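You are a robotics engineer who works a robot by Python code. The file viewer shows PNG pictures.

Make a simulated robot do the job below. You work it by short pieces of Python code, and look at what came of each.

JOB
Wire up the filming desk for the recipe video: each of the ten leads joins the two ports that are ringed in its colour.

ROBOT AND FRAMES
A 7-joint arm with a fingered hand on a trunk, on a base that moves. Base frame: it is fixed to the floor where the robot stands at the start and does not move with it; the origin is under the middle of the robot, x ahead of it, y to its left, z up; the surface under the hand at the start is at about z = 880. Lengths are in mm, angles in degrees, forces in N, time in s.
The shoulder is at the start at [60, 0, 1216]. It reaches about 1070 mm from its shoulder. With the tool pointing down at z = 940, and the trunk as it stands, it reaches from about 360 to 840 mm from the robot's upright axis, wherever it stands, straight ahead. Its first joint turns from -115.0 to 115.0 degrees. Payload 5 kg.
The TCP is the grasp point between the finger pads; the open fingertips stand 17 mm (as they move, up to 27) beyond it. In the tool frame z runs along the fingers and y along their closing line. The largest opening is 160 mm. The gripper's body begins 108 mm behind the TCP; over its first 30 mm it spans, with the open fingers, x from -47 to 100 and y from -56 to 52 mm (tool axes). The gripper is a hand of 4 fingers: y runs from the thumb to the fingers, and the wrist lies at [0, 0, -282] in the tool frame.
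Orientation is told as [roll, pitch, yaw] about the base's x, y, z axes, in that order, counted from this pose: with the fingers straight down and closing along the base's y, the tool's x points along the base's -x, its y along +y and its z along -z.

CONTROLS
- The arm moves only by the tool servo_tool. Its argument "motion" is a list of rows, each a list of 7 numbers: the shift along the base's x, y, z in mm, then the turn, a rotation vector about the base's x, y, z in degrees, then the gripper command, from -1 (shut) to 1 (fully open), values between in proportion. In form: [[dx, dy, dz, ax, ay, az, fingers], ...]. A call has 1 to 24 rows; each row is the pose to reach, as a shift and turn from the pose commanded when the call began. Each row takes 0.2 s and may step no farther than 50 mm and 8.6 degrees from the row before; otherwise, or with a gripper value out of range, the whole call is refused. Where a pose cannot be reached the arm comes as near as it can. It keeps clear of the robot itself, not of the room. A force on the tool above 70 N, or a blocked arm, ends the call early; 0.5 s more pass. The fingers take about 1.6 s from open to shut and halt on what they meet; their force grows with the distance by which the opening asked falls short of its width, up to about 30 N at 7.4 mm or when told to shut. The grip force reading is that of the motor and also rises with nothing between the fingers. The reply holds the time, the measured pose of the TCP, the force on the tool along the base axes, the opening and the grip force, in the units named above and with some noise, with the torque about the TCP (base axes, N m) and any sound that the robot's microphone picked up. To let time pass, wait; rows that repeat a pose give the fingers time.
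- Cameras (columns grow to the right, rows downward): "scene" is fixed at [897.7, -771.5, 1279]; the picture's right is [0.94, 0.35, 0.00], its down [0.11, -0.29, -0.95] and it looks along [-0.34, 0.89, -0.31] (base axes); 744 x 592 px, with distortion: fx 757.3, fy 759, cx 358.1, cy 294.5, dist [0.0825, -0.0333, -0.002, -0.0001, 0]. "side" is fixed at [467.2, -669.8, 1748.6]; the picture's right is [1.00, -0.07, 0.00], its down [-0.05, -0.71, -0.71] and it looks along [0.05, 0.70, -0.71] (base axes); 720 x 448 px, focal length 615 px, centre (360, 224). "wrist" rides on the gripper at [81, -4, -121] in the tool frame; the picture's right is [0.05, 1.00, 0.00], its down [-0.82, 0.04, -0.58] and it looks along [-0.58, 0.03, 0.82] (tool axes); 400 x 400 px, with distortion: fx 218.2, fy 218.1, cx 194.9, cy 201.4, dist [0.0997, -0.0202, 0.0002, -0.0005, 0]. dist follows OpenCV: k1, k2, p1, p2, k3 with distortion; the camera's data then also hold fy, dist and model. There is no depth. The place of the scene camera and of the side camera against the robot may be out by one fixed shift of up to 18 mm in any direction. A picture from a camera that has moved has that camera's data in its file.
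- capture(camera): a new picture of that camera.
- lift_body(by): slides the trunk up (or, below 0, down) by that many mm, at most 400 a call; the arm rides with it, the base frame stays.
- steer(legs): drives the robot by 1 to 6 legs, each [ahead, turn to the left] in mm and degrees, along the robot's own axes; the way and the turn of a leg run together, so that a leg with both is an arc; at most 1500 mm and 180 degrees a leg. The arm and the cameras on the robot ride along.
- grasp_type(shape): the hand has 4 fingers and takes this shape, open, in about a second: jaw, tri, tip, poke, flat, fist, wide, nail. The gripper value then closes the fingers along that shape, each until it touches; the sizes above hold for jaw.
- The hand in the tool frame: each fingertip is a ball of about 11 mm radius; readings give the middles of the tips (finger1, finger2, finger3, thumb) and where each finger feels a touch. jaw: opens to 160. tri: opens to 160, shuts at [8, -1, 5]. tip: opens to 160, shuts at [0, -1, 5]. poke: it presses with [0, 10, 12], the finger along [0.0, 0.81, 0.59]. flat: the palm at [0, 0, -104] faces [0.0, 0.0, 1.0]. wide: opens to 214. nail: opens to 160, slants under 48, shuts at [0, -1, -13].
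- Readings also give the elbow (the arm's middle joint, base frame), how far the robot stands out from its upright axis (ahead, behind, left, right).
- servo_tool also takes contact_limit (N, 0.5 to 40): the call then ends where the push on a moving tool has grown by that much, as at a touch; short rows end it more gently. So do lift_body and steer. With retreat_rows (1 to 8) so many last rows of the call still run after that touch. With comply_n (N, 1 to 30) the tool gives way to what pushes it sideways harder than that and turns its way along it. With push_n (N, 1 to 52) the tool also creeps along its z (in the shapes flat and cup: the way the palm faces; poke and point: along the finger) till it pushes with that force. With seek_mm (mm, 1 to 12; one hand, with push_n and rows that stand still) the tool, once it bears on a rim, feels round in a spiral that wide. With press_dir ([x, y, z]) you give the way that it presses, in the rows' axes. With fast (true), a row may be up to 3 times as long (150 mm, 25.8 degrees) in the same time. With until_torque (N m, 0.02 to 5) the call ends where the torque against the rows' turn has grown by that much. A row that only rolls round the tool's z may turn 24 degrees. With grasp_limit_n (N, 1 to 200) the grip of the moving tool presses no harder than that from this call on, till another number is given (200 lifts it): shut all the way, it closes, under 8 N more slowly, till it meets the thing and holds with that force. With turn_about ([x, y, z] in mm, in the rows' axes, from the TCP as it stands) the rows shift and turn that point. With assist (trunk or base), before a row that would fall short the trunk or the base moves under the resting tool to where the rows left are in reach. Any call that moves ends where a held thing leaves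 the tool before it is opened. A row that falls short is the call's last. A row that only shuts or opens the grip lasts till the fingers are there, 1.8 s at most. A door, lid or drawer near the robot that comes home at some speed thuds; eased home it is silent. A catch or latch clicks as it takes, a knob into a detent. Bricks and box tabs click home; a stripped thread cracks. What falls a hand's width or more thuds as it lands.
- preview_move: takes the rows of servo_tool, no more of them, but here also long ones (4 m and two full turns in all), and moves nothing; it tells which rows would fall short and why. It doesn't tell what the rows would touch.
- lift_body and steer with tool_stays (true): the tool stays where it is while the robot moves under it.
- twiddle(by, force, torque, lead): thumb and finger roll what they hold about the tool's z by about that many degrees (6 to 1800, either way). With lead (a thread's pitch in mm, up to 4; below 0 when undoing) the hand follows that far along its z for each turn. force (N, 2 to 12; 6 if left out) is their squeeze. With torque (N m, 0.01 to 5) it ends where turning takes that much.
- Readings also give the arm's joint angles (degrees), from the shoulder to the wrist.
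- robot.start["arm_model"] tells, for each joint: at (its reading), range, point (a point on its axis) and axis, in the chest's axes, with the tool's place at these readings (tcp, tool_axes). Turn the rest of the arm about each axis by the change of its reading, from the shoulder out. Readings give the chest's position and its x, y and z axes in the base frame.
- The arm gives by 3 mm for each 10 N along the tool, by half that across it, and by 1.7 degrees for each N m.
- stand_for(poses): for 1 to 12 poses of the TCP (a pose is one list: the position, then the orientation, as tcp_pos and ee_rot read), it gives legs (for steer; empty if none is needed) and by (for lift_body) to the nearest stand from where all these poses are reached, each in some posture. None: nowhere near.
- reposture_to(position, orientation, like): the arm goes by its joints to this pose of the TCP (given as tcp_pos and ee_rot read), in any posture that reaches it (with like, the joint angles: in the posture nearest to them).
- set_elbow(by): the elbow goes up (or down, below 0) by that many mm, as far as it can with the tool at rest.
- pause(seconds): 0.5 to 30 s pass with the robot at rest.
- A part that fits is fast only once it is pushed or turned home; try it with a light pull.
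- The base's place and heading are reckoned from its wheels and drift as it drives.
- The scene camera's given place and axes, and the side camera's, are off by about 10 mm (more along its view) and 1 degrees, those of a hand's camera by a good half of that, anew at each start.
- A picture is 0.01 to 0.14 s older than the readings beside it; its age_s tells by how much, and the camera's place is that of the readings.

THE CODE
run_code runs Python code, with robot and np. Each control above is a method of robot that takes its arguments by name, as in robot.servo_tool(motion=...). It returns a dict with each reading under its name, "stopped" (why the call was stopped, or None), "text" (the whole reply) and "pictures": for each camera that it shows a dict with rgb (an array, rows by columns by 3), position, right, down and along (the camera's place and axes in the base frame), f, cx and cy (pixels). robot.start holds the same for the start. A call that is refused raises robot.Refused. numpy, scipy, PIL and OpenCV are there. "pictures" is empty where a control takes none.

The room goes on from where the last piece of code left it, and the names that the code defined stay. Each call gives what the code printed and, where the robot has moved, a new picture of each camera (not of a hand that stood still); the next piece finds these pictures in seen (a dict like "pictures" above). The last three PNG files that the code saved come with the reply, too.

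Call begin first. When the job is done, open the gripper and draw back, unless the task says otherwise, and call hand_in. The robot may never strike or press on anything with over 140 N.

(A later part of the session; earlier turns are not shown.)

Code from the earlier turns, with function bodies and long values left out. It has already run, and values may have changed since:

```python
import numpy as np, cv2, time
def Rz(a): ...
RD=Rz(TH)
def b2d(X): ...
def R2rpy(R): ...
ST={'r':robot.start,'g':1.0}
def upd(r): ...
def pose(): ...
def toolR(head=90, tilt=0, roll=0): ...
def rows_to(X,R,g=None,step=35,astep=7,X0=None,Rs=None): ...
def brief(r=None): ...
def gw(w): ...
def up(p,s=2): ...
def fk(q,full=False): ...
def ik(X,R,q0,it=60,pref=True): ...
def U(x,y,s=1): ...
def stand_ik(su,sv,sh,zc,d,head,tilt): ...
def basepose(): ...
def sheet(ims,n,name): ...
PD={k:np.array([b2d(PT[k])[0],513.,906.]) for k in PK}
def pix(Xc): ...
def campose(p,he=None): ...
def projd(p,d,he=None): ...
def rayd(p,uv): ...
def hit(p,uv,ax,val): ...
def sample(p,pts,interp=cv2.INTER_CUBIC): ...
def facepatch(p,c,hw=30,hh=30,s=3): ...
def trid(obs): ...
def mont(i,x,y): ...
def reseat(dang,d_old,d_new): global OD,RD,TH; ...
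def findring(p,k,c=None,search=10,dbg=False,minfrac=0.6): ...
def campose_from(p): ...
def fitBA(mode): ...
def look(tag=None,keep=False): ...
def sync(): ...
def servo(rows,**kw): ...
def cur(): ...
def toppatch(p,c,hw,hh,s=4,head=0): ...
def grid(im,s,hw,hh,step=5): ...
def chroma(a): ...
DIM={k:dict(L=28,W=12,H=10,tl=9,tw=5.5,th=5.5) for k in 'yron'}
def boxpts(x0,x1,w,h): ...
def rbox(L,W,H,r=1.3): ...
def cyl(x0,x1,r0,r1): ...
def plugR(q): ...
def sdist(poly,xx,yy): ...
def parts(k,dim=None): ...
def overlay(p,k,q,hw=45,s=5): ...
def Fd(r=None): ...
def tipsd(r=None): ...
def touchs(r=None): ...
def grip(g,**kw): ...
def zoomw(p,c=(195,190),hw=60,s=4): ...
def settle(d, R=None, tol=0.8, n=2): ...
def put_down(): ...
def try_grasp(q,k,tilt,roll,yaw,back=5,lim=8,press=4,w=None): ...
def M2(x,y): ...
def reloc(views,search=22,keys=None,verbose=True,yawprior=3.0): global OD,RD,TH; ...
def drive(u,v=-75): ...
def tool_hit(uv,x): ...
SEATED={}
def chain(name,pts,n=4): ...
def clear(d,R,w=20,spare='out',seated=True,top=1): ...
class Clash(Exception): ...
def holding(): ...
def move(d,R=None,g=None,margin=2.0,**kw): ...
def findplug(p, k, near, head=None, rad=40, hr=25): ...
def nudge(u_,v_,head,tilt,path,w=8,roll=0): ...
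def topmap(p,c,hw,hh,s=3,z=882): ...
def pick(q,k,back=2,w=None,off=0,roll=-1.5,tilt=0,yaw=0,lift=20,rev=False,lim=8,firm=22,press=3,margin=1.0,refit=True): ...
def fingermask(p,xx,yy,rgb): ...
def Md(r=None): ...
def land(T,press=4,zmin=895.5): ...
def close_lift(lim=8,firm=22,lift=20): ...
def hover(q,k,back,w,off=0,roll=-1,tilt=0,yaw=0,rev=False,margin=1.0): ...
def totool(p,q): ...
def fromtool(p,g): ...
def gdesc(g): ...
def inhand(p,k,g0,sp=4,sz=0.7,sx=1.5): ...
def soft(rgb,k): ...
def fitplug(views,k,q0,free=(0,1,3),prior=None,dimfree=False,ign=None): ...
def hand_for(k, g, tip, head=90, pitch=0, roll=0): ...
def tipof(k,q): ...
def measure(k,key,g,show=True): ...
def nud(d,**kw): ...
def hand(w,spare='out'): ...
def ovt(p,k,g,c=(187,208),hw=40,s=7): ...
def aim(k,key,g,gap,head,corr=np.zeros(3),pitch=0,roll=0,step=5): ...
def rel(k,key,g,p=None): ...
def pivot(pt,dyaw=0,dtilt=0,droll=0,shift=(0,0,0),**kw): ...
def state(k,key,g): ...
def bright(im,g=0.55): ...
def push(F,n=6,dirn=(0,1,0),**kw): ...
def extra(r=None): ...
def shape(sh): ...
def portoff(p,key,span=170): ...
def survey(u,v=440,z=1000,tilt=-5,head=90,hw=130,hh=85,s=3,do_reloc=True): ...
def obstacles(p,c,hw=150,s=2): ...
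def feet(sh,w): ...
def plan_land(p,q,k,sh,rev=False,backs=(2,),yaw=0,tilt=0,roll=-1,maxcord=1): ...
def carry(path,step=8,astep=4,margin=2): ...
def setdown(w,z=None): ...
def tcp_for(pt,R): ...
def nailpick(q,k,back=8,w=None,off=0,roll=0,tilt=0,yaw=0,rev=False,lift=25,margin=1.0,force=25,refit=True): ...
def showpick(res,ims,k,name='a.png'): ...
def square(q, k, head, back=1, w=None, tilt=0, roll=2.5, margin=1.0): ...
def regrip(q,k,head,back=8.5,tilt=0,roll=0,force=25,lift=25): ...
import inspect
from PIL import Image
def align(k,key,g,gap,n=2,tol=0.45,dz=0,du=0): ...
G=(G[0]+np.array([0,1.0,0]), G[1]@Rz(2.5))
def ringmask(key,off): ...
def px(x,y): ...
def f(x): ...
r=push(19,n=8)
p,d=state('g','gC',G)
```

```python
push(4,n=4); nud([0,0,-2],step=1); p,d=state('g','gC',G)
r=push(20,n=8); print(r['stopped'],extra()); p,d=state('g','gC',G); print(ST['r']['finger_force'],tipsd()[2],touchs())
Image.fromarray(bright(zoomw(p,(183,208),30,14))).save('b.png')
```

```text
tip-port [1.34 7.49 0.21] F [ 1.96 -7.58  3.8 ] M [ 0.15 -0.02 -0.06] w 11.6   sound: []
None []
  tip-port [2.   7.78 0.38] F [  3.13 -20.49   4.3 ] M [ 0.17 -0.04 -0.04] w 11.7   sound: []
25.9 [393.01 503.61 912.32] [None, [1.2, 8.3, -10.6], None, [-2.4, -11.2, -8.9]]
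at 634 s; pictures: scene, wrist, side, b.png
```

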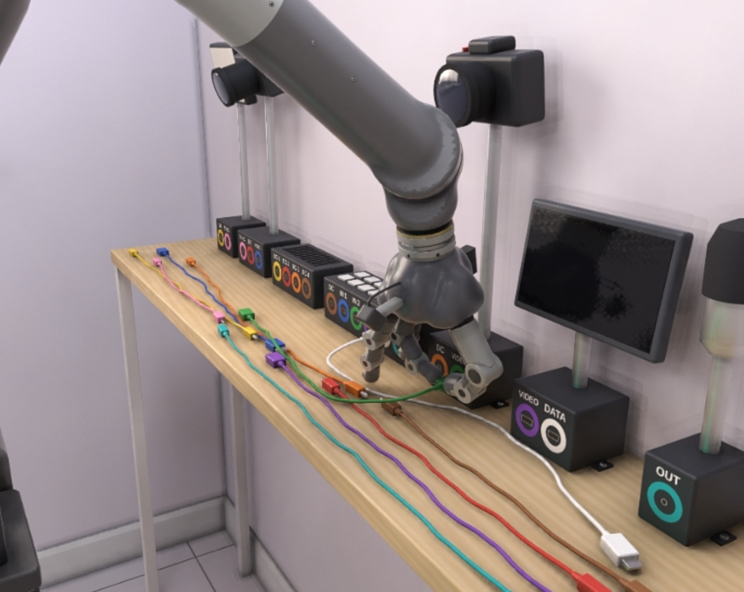

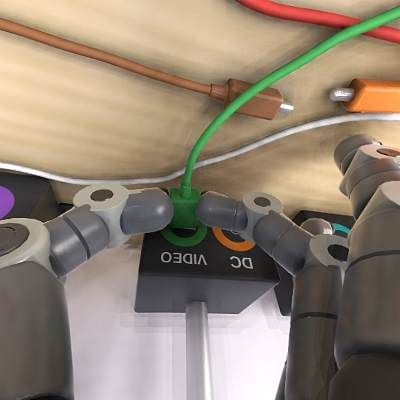

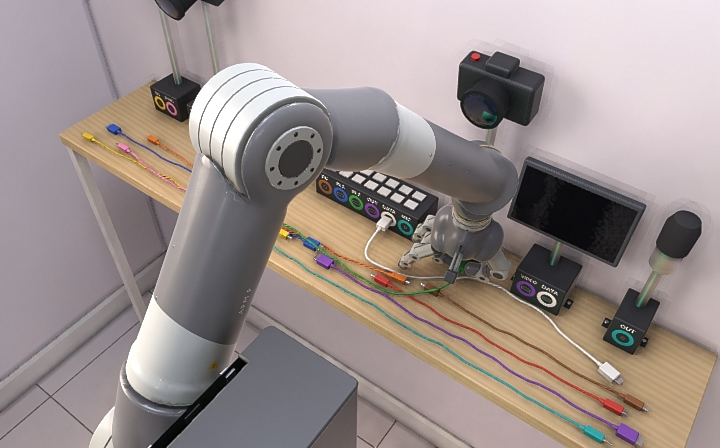

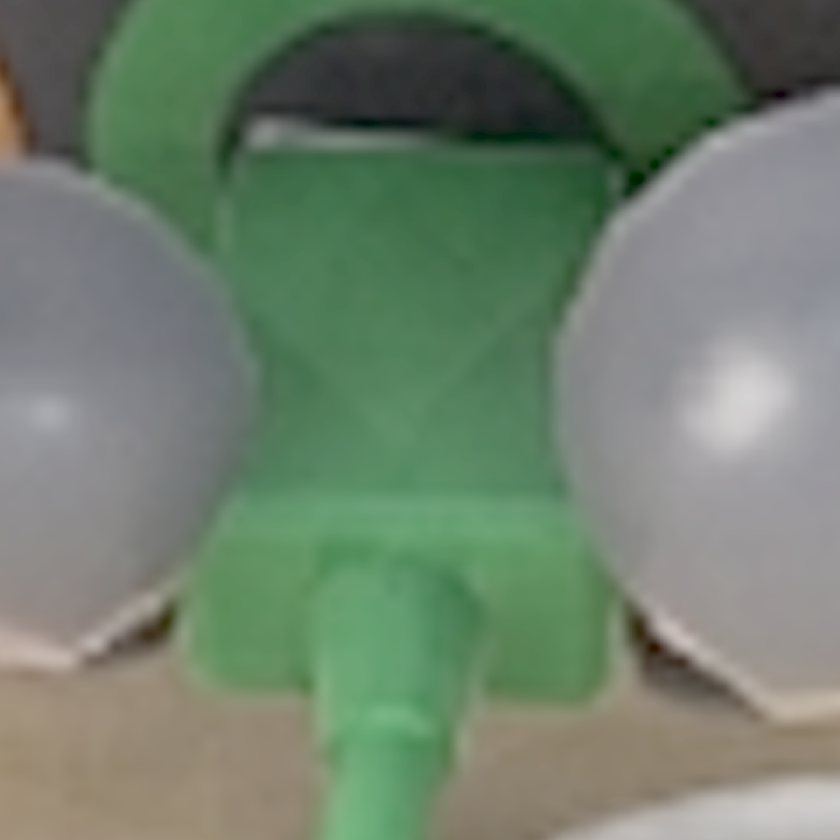

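```python
push(1,n=5); nud([0,0,1.2],step=1); print(Fd())
grip(gw(27),grasp_limit_n=200); p0=look(); print(touchs(),Fd())
r=nud([0,-14,10],step=4); p1=look()
r=move([489,445,960],toolR(92,8),step=15); p2=look()
print(portoff(p2,'gC'))
sheet([bright(zoomw(p0,(183,208),30,7)),bright(zoomw(p1,(183,215),30,7)),bright(cv2.resize(facepatch(p2,PD['gC']+[0,0,-10],35,35,6),(420,420)))],3,'b.png')
```

```text
[-0.31 -2.39  0.2 ]
None [-0.77  0.12 -0.7 ]
[ 1.02 -1.01  0.  ]
at 641 s; pictures: scene, wrist, side, b.png
```

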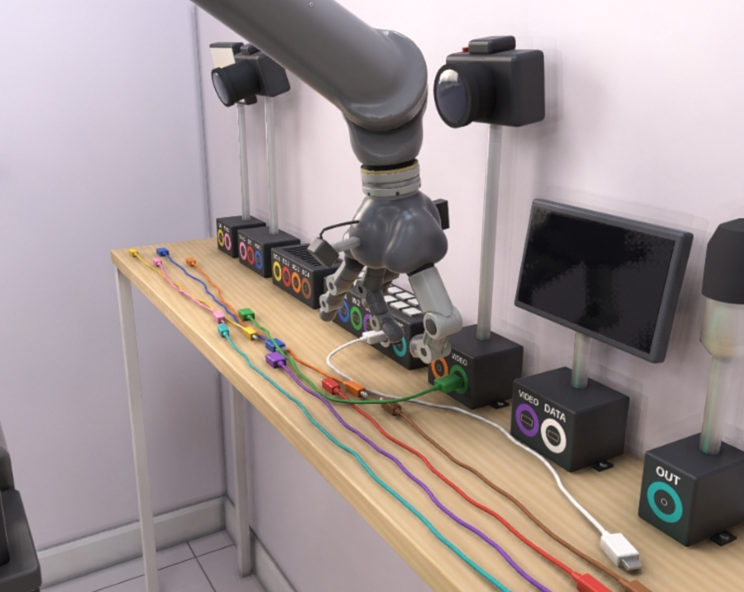

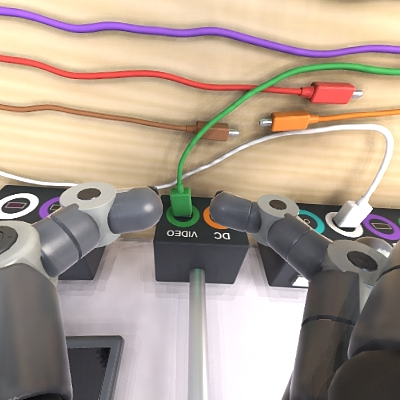

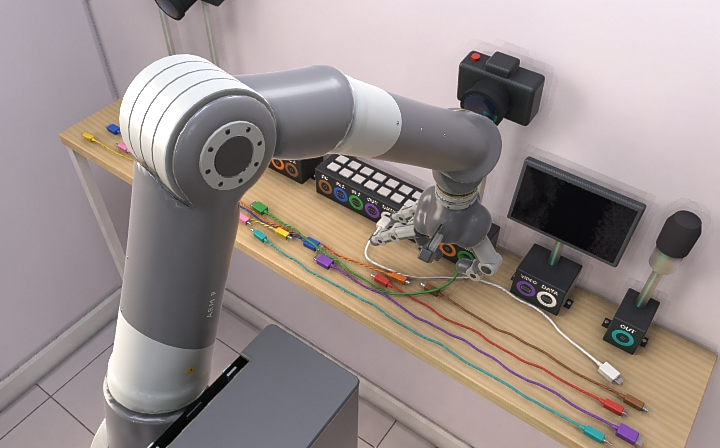

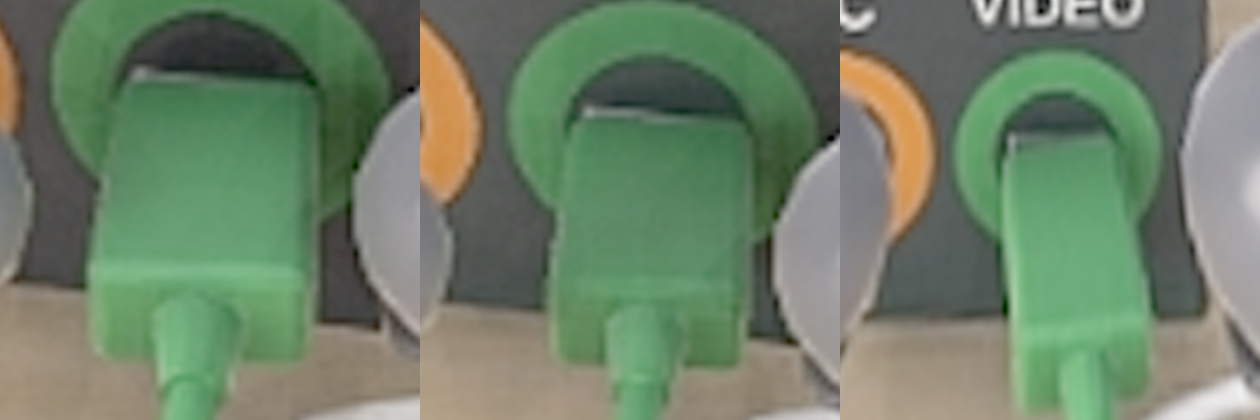

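```python
def seat_prep(key,head=94,tilt=20,roll=3,back=44,w=20,dz=1):
    u=PD[key][0]
    if ST['r']['shape']!='tip':
        move([u,440,965],toolR(90+(head-90)*0.5,8)); shape('tip')
    if abs(ST['r']['grip_width']-w)>2: grip(gw(w),grasp_limit_n=200)
    R=toolR(head,tilt,roll); T=tcp_for(PD[key]+[0,-back,dz],R)
    move(T+[0,0,25],R); p=look(); off=portoff(p,key); print('off',off)
    if off is not None: T=T+off
    r=move(T,R,step=4,contact_limit=3); settle(T) if not r['stopped'] else print('STOP',r['stopped'])
    p=look(); print(b2d(ST['r']['tcp_pos']),Fd(),touchs()); return p
p=seat_prep('gC')
Image.fromarray(bright(zoomw(p,(187,208),60,6))).save('b.png')
```

```text
off [-0.2   0.43  0.  ]
[488.72 468.31 916.  ] [-1.2   0.01  0.  ] None
at 649 s; pictures: scene, wrist, side, b.png
```

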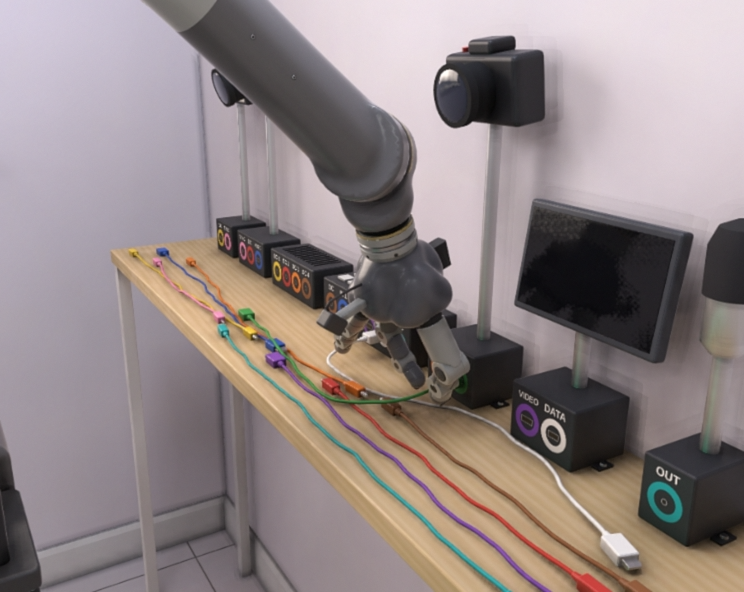

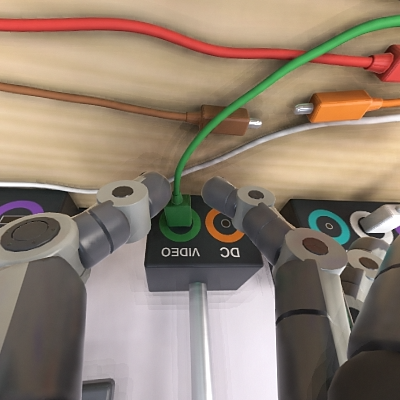

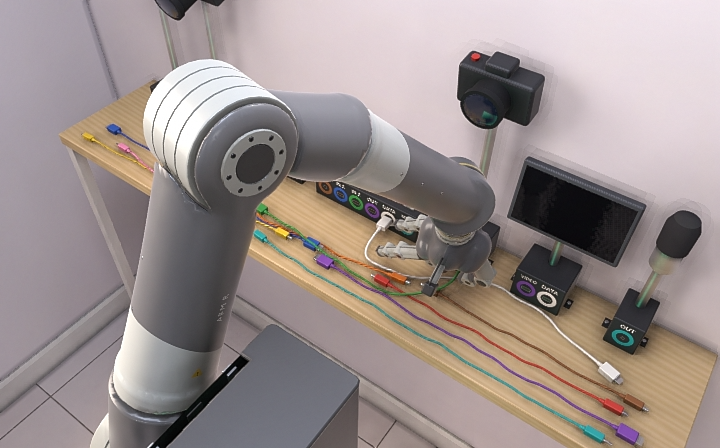

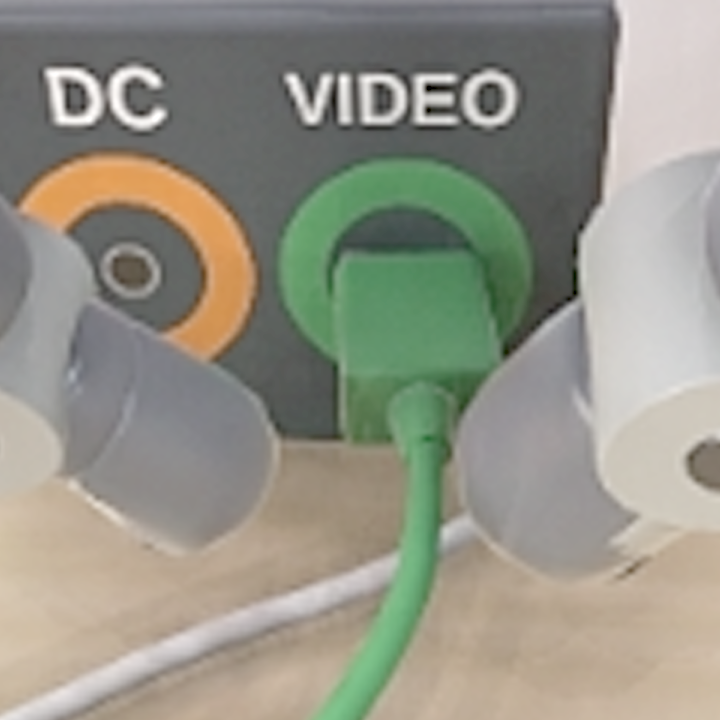

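```python
def fitin(p,key,off=None,d0=5,y0=90):
    k=key[0]; off=portoff(p,key) if off is None else off
    off=np.zeros(3) if off is None else off; pc=PD[key]+off; dm=DIM[k]
    R=Rz(y0); c=pc-R@[dm['L']/2+dm['tl']-d0,0,0]
    def prior(q):
        R=plugR(q); t=(pc[1]-q[1])/R[1,0]; x=q[:3]+R[:,0]*t-pc
        return np.array([x[0]/0.15,x[2]/0.1,q[4]/6,q[5]/3])
    q,e,_=fitplug([p],k,[*c,y0,0,0],free=range(6),prior=prior,ign=ringmask(key,off))
    return q,tipof(k,q)[1]-pc[1],e
for pp in (p2,p):
    q,dep,e=fitin(pp,'gC'); print(q,dep,e)
print(tipsd(), ST['r']['fingertips'])
sheet([bright(overlay(p2,'g',fitin(p2,'gC')[0],30,8)),bright(overlay(p,'g',q,30,8))],2,'b.png')
```

```text
[492.64 496.1  909.35  98.97   1.61   0.46] 6.629631847075984 0.1372797657463214
[492.07 496.88 909.94  98.45  -0.5   -1.85] 6.389316400576831 0.18167931982308105
[[368.22 426.5  927.49]
 [467.89 468.24 912.  ]
 [366.93 484.33 945.21]
 [511.9  471.03 910.62]] [[29.5, 123.7, -15.1], [0.4, 20.5, 5.4], [-30.9, 121.8, -12.3], [0.4, -23.6, 4.1]]
at 649 s; pictures: b.png
```

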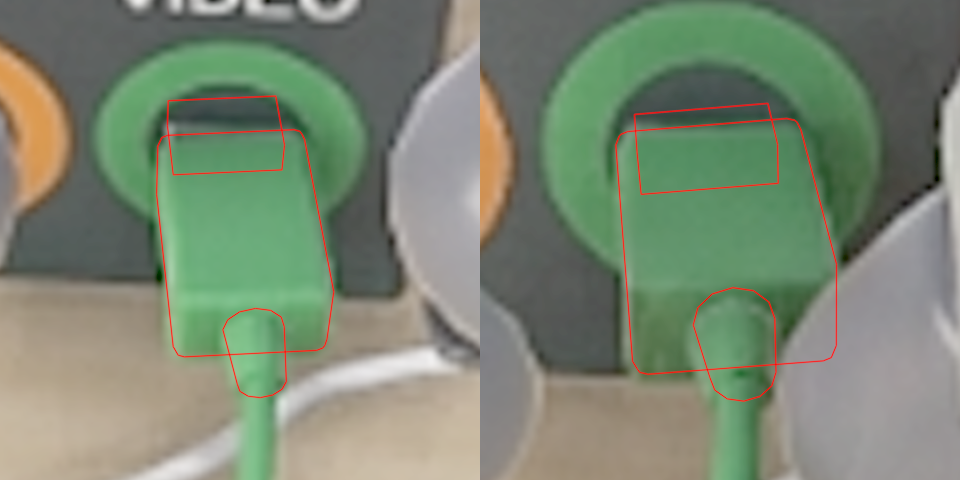

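```python
nud([4,0,0],step=2); grip(-1,grasp_limit_n=10); print(ST['r']['grip_width'],Fd(),touchs())
push(3,n=8); pa=look(); print(b2d(ST['r']['tcp_pos']),Fd())
nud([-4,0,0],step=1); pb=look(); print(b2d(ST['r']['tcp_pos']),Fd())
push(8,n=6); pc=look(); print(b2d(ST['r']['tcp_pos']),Fd(),extra())
sheet([bright(zoomw(a,(183,205),35,6)) for a in (pa,pb,pc)],3,'b.png')
```

```text
0.0 [ 0.39 -0.45 -0.1 ] [None, [-3.3, 2.2, 8.8], None, [-2.9, -4.0, 7.9]]
[491.21 469.56 916.6 ] [ 1.05 -4.4   0.4 ]
[487.9  468.79 915.5 ] [ 1.91 -3.11  0.3 ]
[487.71 469.16 915.2 ] [ 0.61 -6.63  0.4 ] []
at 656 s; pictures: scene, wrist, side, b.png
```

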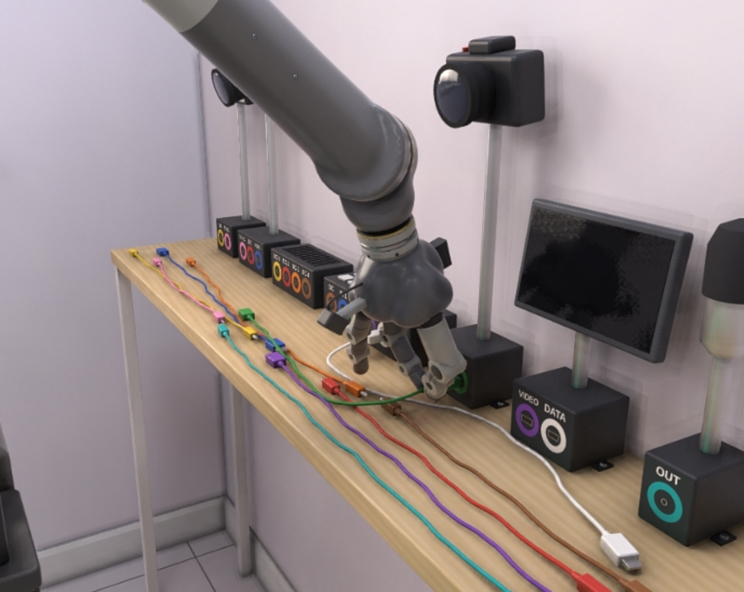

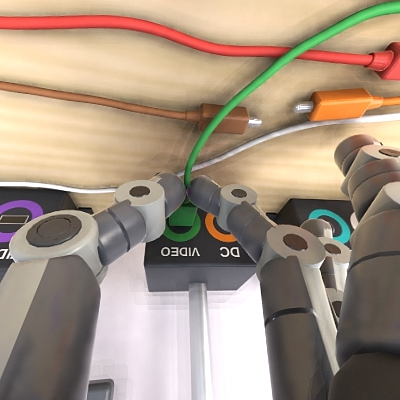

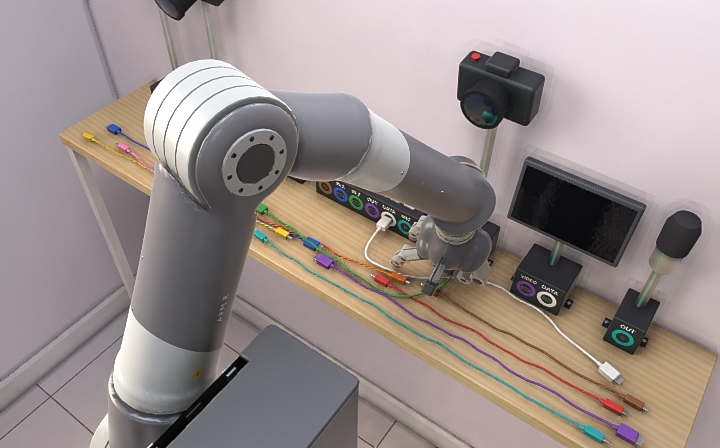

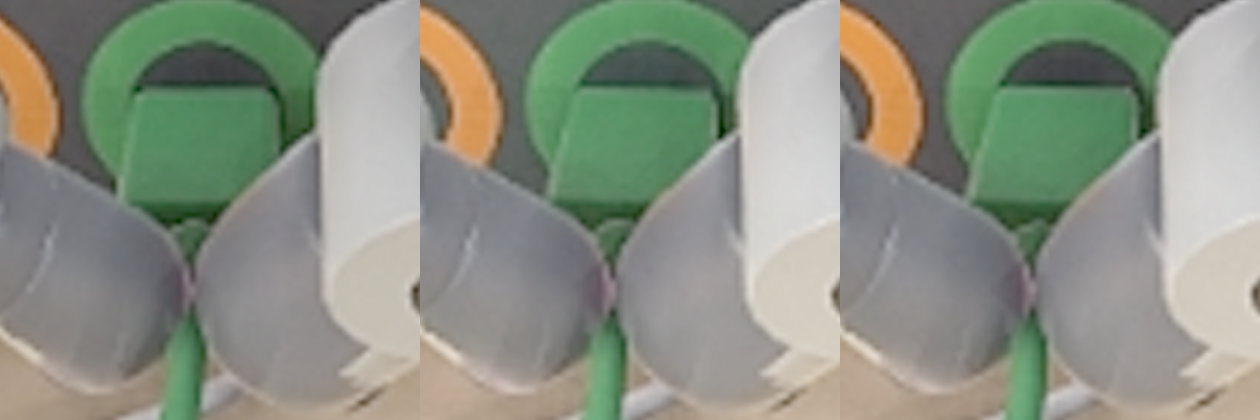

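```python
nud([0.8,0,0],step=1)
ims=[]
for F in (14,19):
    r=push(F,n=8); ims.append(look()); print(b2d(ST['r']['tcp_pos']),Fd(),extra(r),touchs())
    if any('snap' in l or 'click' in l for l in extra(r)): break
sheet([bright(zoomw(a,(183,205),35,6)) for a in ims],2,'b.png')
```

```text
[489.18 472.04 916.2 ] [  1.06 -13.54   0.9 ] ['heard: snap'] [None, [-2.4, 1.8, 8.6], None, [-4.7, -6.4, 8.1]]
at 658 s; pictures: scene, wrist, side, b.png
```

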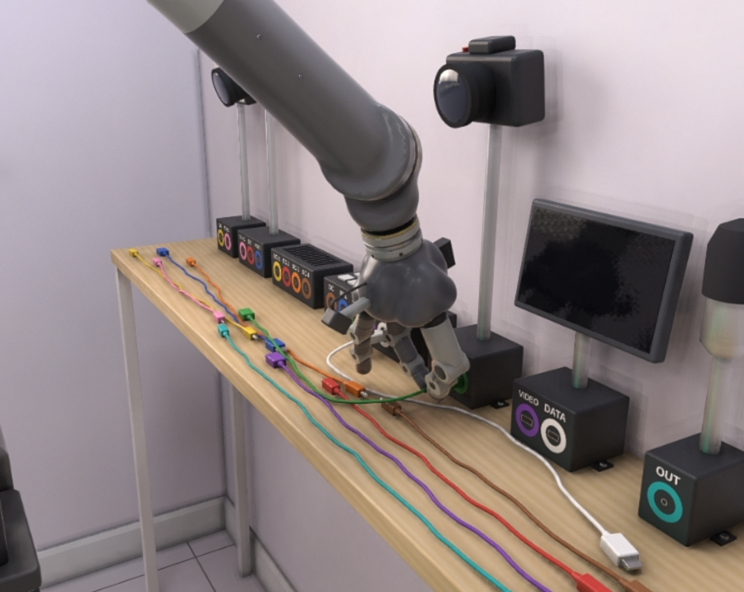

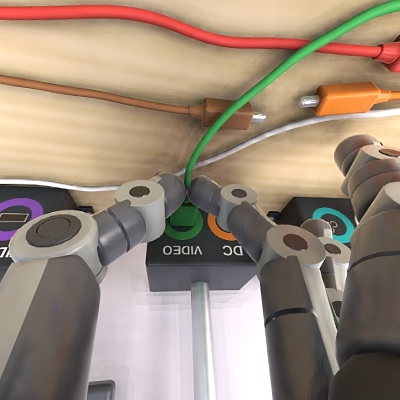

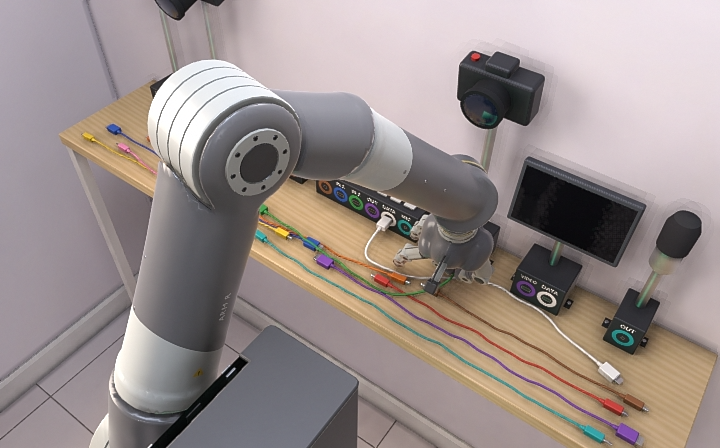

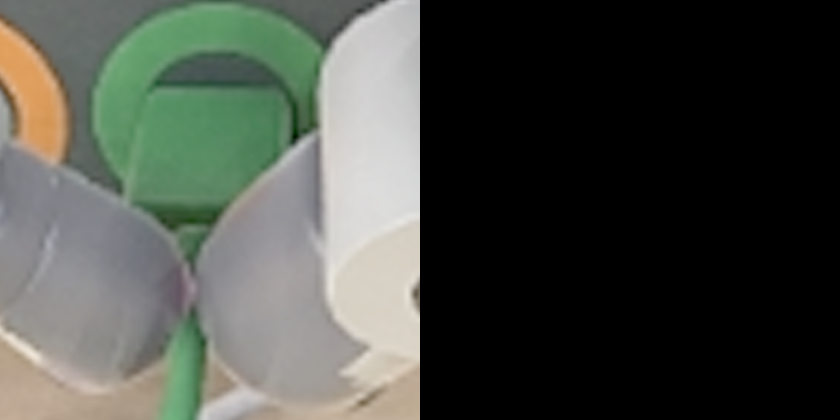

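```python
def seat_done(key,w=22):
    push(1,n=4); grip(gw(w),grasp_limit_n=200); nud([0,-6,28],step=8); p=look()
    q,dep,e=fitin(p,key,d0=DIM[key[0]]['tl']); print('seated fit',q,'depth %.1f of %d'%(dep,DIM[key[0]]['tl']),round(e,2)); SEATED[key]=1
    return p,q
p,q=seat_done('gC')
im=bright(overlay(p,'g',q,30,8))
move([470,430,1000],toolR(90,0))
p,tm=survey(400,hw=200,hh=110,s=2.5)
Image.fromarray(tm).save('a.png'); Image.fromarray(im).save('b.png')
```

```text
seated fit [489.45 498.25 909.85  89.28  -0.21  -0.21] depth 8.8 of 9 0.12
Traceback (most recent call last):
  File "code109", line 8, in <module>
    p,tm=survey(400,hw=200,hh=110,s=2.5)
         ~~~~~~^^^^^^^^^^^^^^^^^^^^^^^^^
  File "code68", line 3, in survey
    move([u,v,z],toolR(head,tilt),g=1.0)
    ~~~~^^^^^^^^^^^^^^^^^^^^^^^^^^^^^^^^
  File "code33", line 43, in move
    if c[0]<min(margin,st-0.3): raise Clash((round(t,2),c))
                                ^^^^^^^^^^^^^^^^^^^^^^^^^^^
Clash: (np.float64(0.4), (-0.5, 'wrist', 'lens2'))
at 663 s; pictures: scene, wrist, side
```

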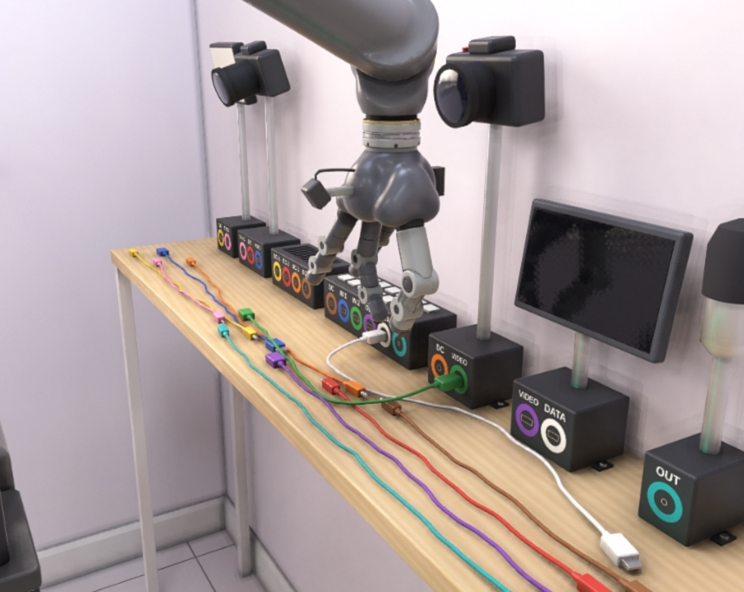

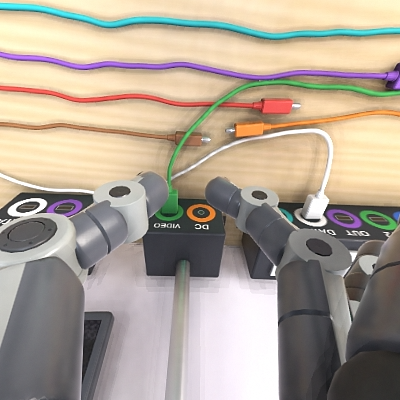

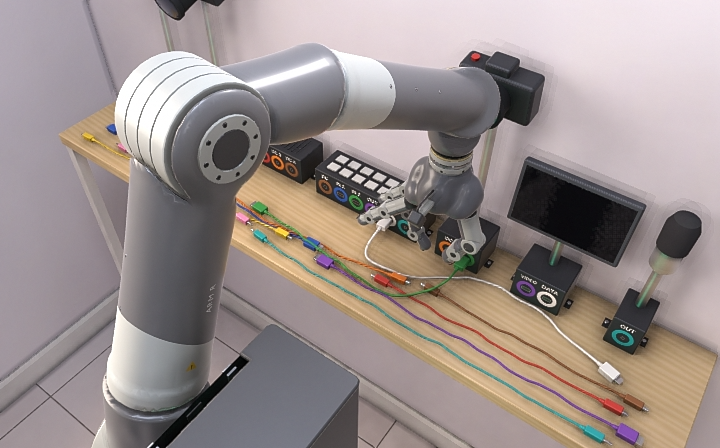

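```python
def surv(u,v=425,z=1010,tilt=0,head=90,hw=150,hh=105,s=3):
    move([u,v,z],toolR(head,tilt))
    if ST['r']['grip_width']<140: grip(1.0,grasp_limit_n=200)
    p=look(); reloc(p)
    return p,topmap(p,[u,420],hw,hh,s)
move([470,415,1010],toolR(90,0))
pA,tA=surv(440,v=420,hw=110); pB,tB=surv(220,hw=110)
Image.fromarray(np.hstack([tB,tA])).save('a.png')
```

```text
reloc [ 1.02 -0.02  0.02] ['bS', 'vS', 'wS', 'tS', 'oC'] rms 0.09 base [455.2  -74.84 180.26]
reloc [-0.17  0.58  0.01] ['nP', 'nS', 'bS', 'gS', 'vS', 'wS', 'tS'] rms 0.2 base [455.29 -75.45 180.25]
at 667 s; pictures: scene, wrist, side, a.png
```

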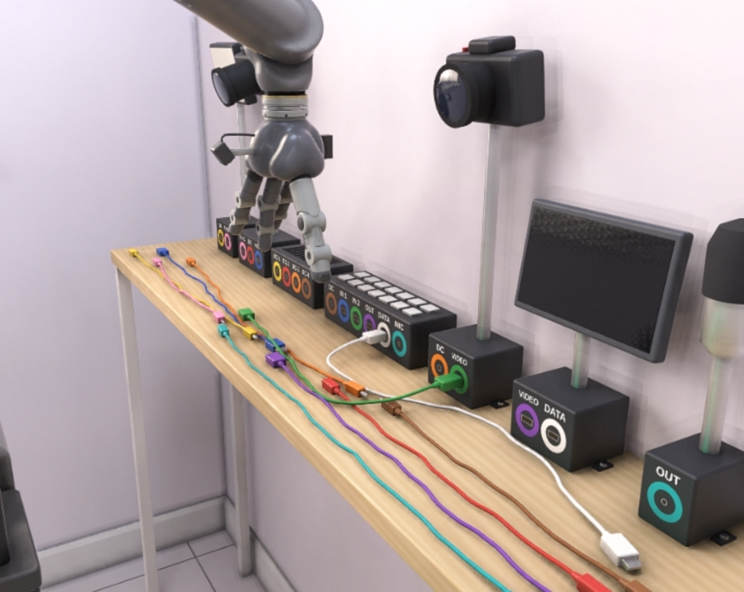

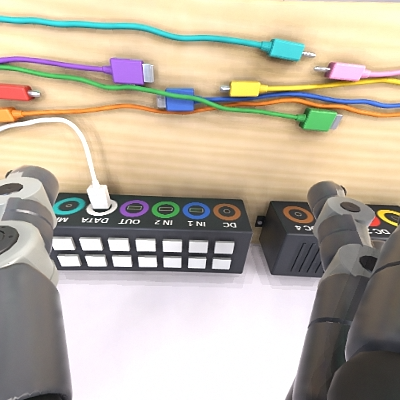

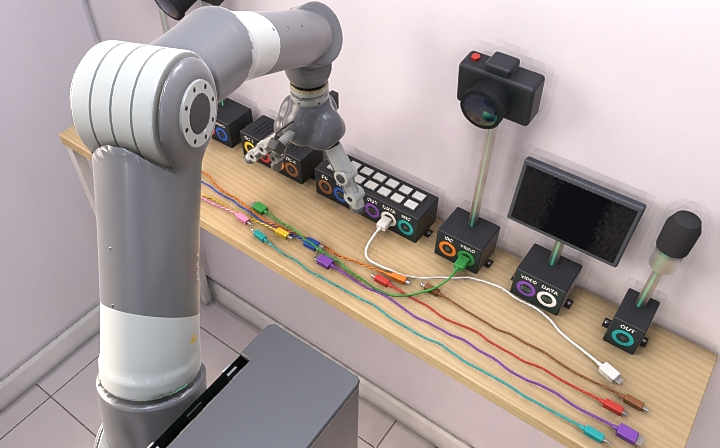

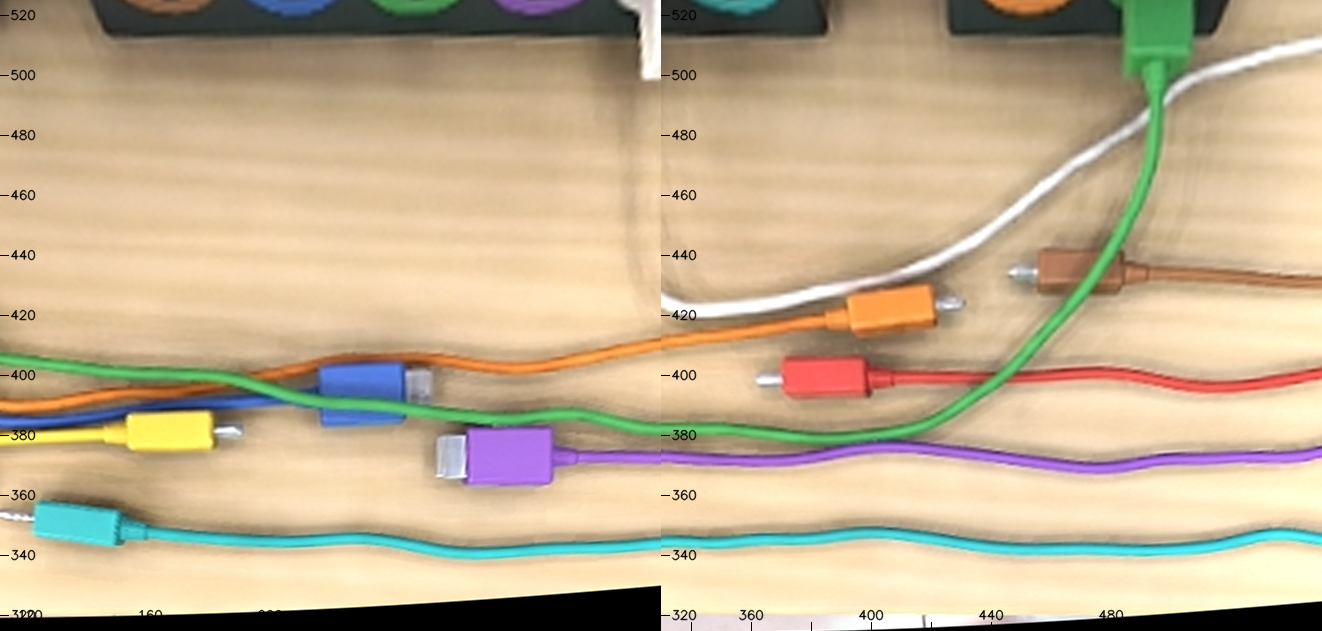

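```python
def sweep(u,v,path,head=90,tilt=0,roll=0,w=3,zt=897.5,lim=7):
    R=toolR(head,tilt,roll); T=tcp_for([u,v,0],R)
    if abs(ST['r']['grip_width']-w)>2: grip(gw(w),grasp_limit_n=200)
    move([T[0],T[1],935],R); move([T[0],T[1],915]); settle([T[0],T[1],915])
    r=move([cur()[0],cur()[1],894],step=2,contact_limit=2,quiet=True,margin=None)
    z=b2d(r['tcp_pos'])[2]; print('down at',b2d(r['tcp_pos']),touchs()); ims=[look()]
    c=cur(); c[2]=max(z+0.6,zt); move(c,step=2,margin=None)
    last=np.zeros(2)
    for du,dv in path:
        r=move(c+[du,dv,0],step=4,contact_limit=lim,margin=None,quiet=True); print(b2d(r['tcp_pos']),Fd(),r['stopped'])
        dirn=np.array([du,dv])-last; last=np.array([du,dv])
        if r['stopped']: break
    ims.append(look()); move(cur()-4*np.r_[dirn/np.linalg.norm(dirn),0],margin=None)
    move(cur()+[0,0,40],margin=None); return ims
ims=sweep(226,367,[(0,20),(8,38)])
p,t=surv(240,v=405,z=985,hw=170,hh=85,s=3.5)
Image.fromarray(t).save('a.png')
```

```text
down at [226.06 365.66 898.9 ] None
[224.34 383.92 898.2 ] [ 0.06 -1.14  1.9 ] None
[233.62 403.27 898.4 ] [ 0.25 -0.44  0.5 ] None
reloc [ 0.31 -0.73 -0.02] ['nP', 'nS', 'bS', 'gS', 'vS', 'wS', 'tS'] rms 0.08 base [455.17 -74.65 180.27]
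at 686 s; pictures: scene, wrist, side, a.png
```

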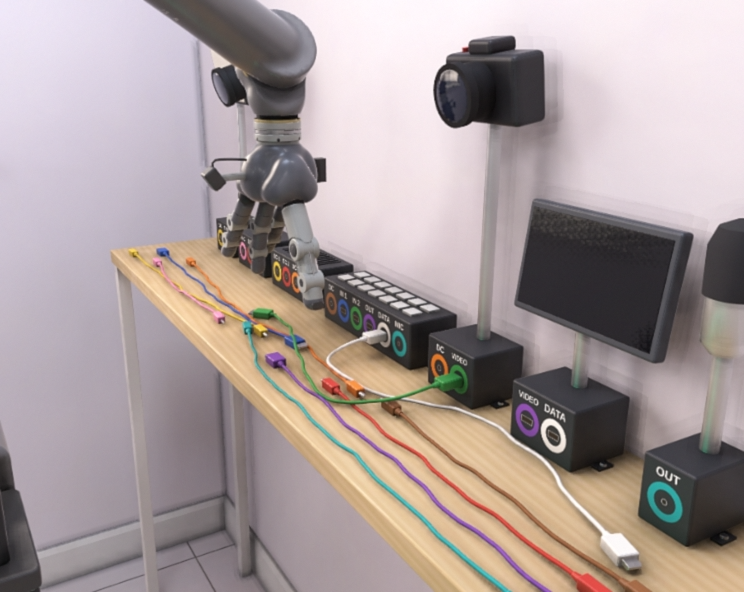

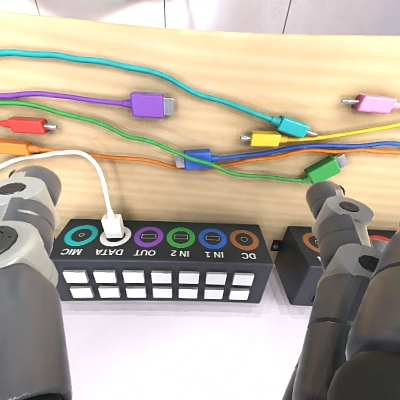

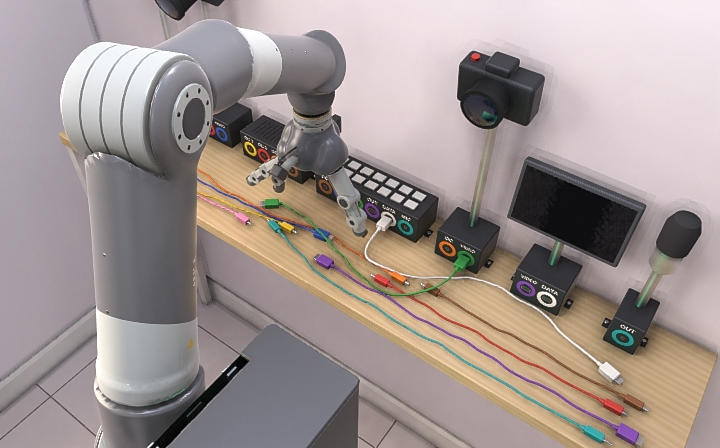

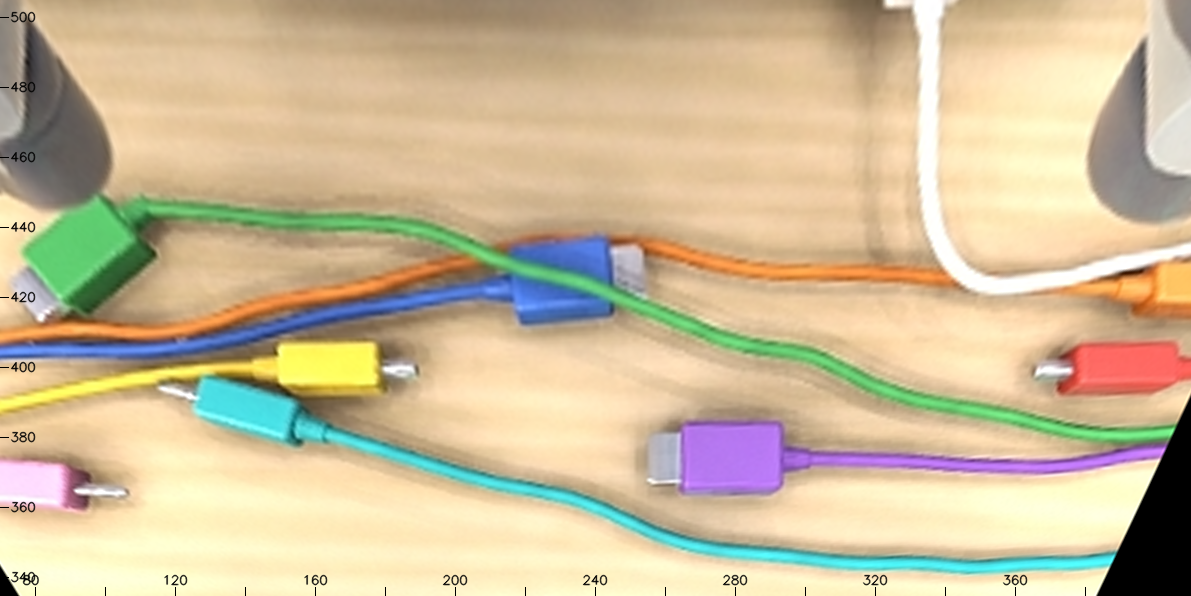

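```python
def ghand(back=8,yaw=0,tilt=0,roll=0,rev=False,z=-6):
    # plug pose in the tool when picked with these angles
    R=RD.T@toolR(90+yaw+(180 if rev else 0),tilt,roll); Rp=Rz(90)
    return (np.array([0,-0.8,z])+R.T@Rp@[back,0,0], R.T@Rp)
sv=ST['r']['shape']; ST['r']['shape']='nail'
for back in (8,10):
  for inyaw in (0,-8):
    for ph in (86,82,78):
        g=ghand(back,inyaw,-13,0,True); out=[]
        for dep in (0,3,5):
            T,R=hand_for('v',g,PD['vS']+[0,dep,0],ph,0,-4)
            out.append(clear(T,R,12,'in',top=2))
        print(back,inyaw,ph,out[0][0],out[1],out[2][0])
ST['r']['shape']=sv
print((RD.T@R)[:,1],T)
```

```text
8 0 86 (-2.9, 'f1', 'switch') [(-5.9, 'f1', 'switch'), (-2.8, 'finger', 'plugwS')] (-7.9, 'f1', 'switch')
8 0 82 (0.9, 'finger', 'plugwS') [(-1.4, 'finger', 'plugwS'), (0.9, 'f1', 'switch')] (-2.6, 'finger', 'plugwS')
8 0 78 (3.0, 'finger', 'plugwS') [(0.7, 'finger', 'plugwS'), (7.5, 'thumb', 'switch')] (-0.7, 'finger', 'plugwS')
8 -8 86 (2.6, 'finger', 'plugwS') [(0.3, 'finger', 'plugwS'), (8.2, 'thumb', 'switch')] (-1.2, 'finger', 'plugwS')
8 -8 82 (4.8, 'finger', 'plugwS') [(2.3, 'finger', 'plugwS'), (5.0, 'thumb', 'switch')] (0.7, 'finger', 'plugwS')
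8 -8 78 (4.8, 'thumb', 'switch') [(1.8, 'thumb', 'switch'), (4.6, 'finger', 'plugwS')] (-0.2, 'thumb', 'switch')
10 0 86 (-0.9, 'f1', 'switch') [(-3.9, 'f1', 'switch'), (-1.5, 'finger', 'plugwS')] (-5.9, 'f1', 'switch')
10 0 82 (2.6, 'finger', 'plugwS') [(0.1, 'finger', 'plugwS'), (2.9, 'f1', 'switch')] (-1.3, 'finger', 'plugwS')
10 0 78 (4.8, 'finger', 'plugwS') [(2.3, 'finger', 'plugwS'), (9.4, 'thumb', 'switch')] (0.8, 'finger', 'plugwS')
10 -8 86 (4.3, 'finger', 'plugwS') [(2.0, 'finger', 'plugwS'), (10.2, 'thumb', 'switch')] (0.3, 'finger', 'plugwS')
10 -8 82 (6.7, 'finger', 'plugwS') [(4.0, 'finger', 'plugwS'), (7.0, 'thumb', 'switch')] (2.3, 'finger', 'plugwS')
10 -8 78 (6.7, 'thumb', 'switch') [(3.7, 'thumb', 'switch'), (6.4, 'finger', 'plugwS')] (1.7, 'thumb', 'switch')
[ 0.94 -0.34  0.07] [278.9  486.83 904.04]
at 686 s; pictures: none, as the robot has not moved
```

```python
q,e,sc=findplug(p,'v',(279,374),180); print(q,e,sc)
move([285,365,975],toolR(90,0)); shape('nail'); grip(gw(30),grasp_limit_n=200)
pl,im=plan_land(p,q,'v','nail',rev=True,backs=(10,9),yaw=-8,tilt=-13,roll=3)
R=toolR(-8,-13,3)
r=move([288,372,945],R); print(r['stopped'],ST['r']['joints'] if 'joints' in ST['r'] else [k for k in ST['r']])
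p1=look(); q1,e,sc=findplug(p1,'v',(279,374),180); print(q1,e,sc)
Image.fromarray(im).save('a.png'); Image.fromarray(overlay(p1,'v',q1)).save('b.png')
```

```text
[278.1  373.68 885.45 179.14   0.     0.  ] 0.18223616899686873 0.95444965
landing {'back': 10, 'w': 34.9, 'off': -6.0} cord gap 0.0 plug gap 4.0 swept [0.51 4.31] (2.2, 'f3', 'plugwS')
None ['stopped', 'text', 'clock', 'tcp_pos', 'ee_rot', 'wrist_force', 'moment', 'grip_width', 'finger_force', 'shape', 'fingertips', 'joint angles', 'elbow', "joints allow a turn about the tool's z of", 'trunk travel left (down, up)', 'robot x, y, heading', 'stands out', 'chest position', 'chest axes', 'stops so far', 'pictures']
[277.63 373.09 885.45 180.26   0.     0.  ] 0.1578893721657481 0.96416277
at 694 s; pictures: scene, wrist, side, a.png, b.png
```

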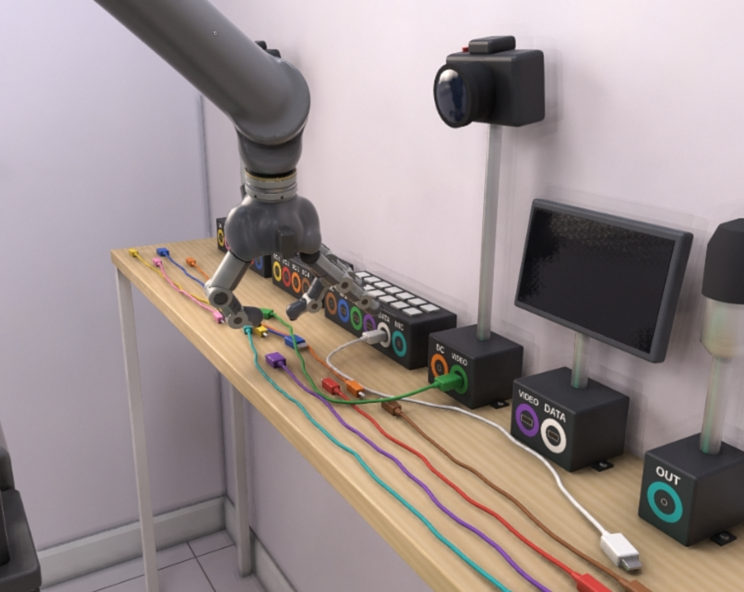

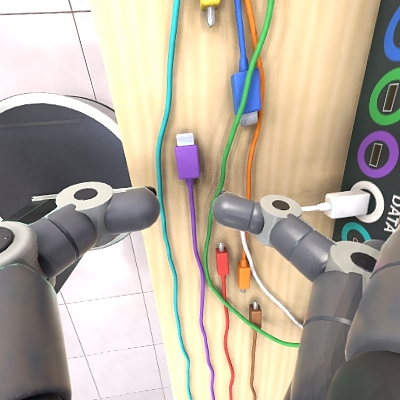

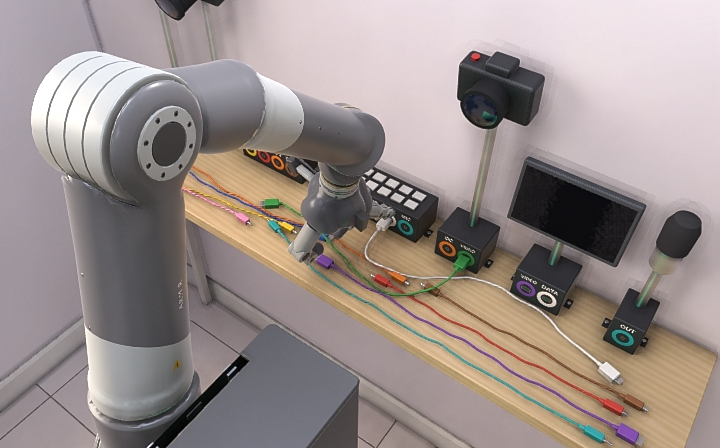

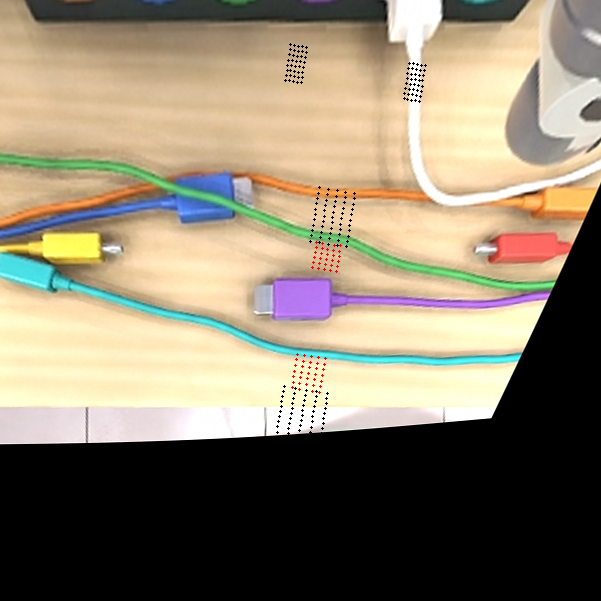

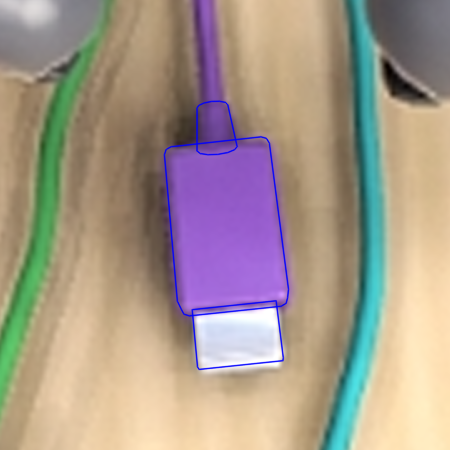

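```python
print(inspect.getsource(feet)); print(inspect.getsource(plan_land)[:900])
print(ST['r']['fingertips'],ST['r']['joint angles'])
for yw in (-14,-16,-18):
    R=toolR(180+180+yw,-13,3); T=tcp_for([288,373,885.5],R); print(yw,T,clear(T,R,25,top=3))
pl,im=plan_land(p1,q1,'v','nail',rev=True,backs=(10,9),yaw=-16,tilt=-13,roll=3)
Image.fromarray(im).save('a.png')
```

```text
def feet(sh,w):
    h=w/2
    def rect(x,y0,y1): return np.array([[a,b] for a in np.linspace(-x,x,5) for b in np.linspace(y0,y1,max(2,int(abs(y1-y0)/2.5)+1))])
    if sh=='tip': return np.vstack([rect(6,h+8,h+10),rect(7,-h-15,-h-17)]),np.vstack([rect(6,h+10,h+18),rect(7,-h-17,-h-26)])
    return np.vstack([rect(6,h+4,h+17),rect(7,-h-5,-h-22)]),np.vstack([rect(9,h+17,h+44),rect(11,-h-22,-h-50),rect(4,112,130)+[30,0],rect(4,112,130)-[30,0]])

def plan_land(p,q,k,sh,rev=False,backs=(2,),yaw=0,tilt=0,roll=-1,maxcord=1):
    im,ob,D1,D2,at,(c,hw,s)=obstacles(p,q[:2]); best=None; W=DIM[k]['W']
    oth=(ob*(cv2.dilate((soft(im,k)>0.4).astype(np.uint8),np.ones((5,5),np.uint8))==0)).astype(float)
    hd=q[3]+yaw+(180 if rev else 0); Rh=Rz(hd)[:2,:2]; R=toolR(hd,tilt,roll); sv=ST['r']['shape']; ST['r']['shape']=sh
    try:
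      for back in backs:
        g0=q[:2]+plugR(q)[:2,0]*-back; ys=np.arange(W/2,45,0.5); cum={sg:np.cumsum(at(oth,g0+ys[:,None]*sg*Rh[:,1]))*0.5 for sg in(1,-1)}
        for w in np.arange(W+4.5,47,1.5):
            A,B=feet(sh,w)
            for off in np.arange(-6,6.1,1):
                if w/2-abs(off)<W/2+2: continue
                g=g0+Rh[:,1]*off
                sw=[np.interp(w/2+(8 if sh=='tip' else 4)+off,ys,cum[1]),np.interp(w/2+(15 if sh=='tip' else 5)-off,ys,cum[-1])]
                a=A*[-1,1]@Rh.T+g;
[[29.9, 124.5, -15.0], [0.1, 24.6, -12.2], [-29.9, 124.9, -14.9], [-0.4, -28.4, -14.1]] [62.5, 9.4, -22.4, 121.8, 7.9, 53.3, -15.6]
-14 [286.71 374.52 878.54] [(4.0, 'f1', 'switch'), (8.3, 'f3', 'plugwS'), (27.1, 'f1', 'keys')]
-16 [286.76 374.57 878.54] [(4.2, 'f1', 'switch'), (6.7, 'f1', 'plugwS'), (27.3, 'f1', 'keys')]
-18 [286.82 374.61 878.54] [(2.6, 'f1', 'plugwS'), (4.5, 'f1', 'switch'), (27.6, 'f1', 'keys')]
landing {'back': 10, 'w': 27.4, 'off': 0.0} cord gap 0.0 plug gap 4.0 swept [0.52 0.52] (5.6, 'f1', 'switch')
at 694 s; pictures: a.png
```

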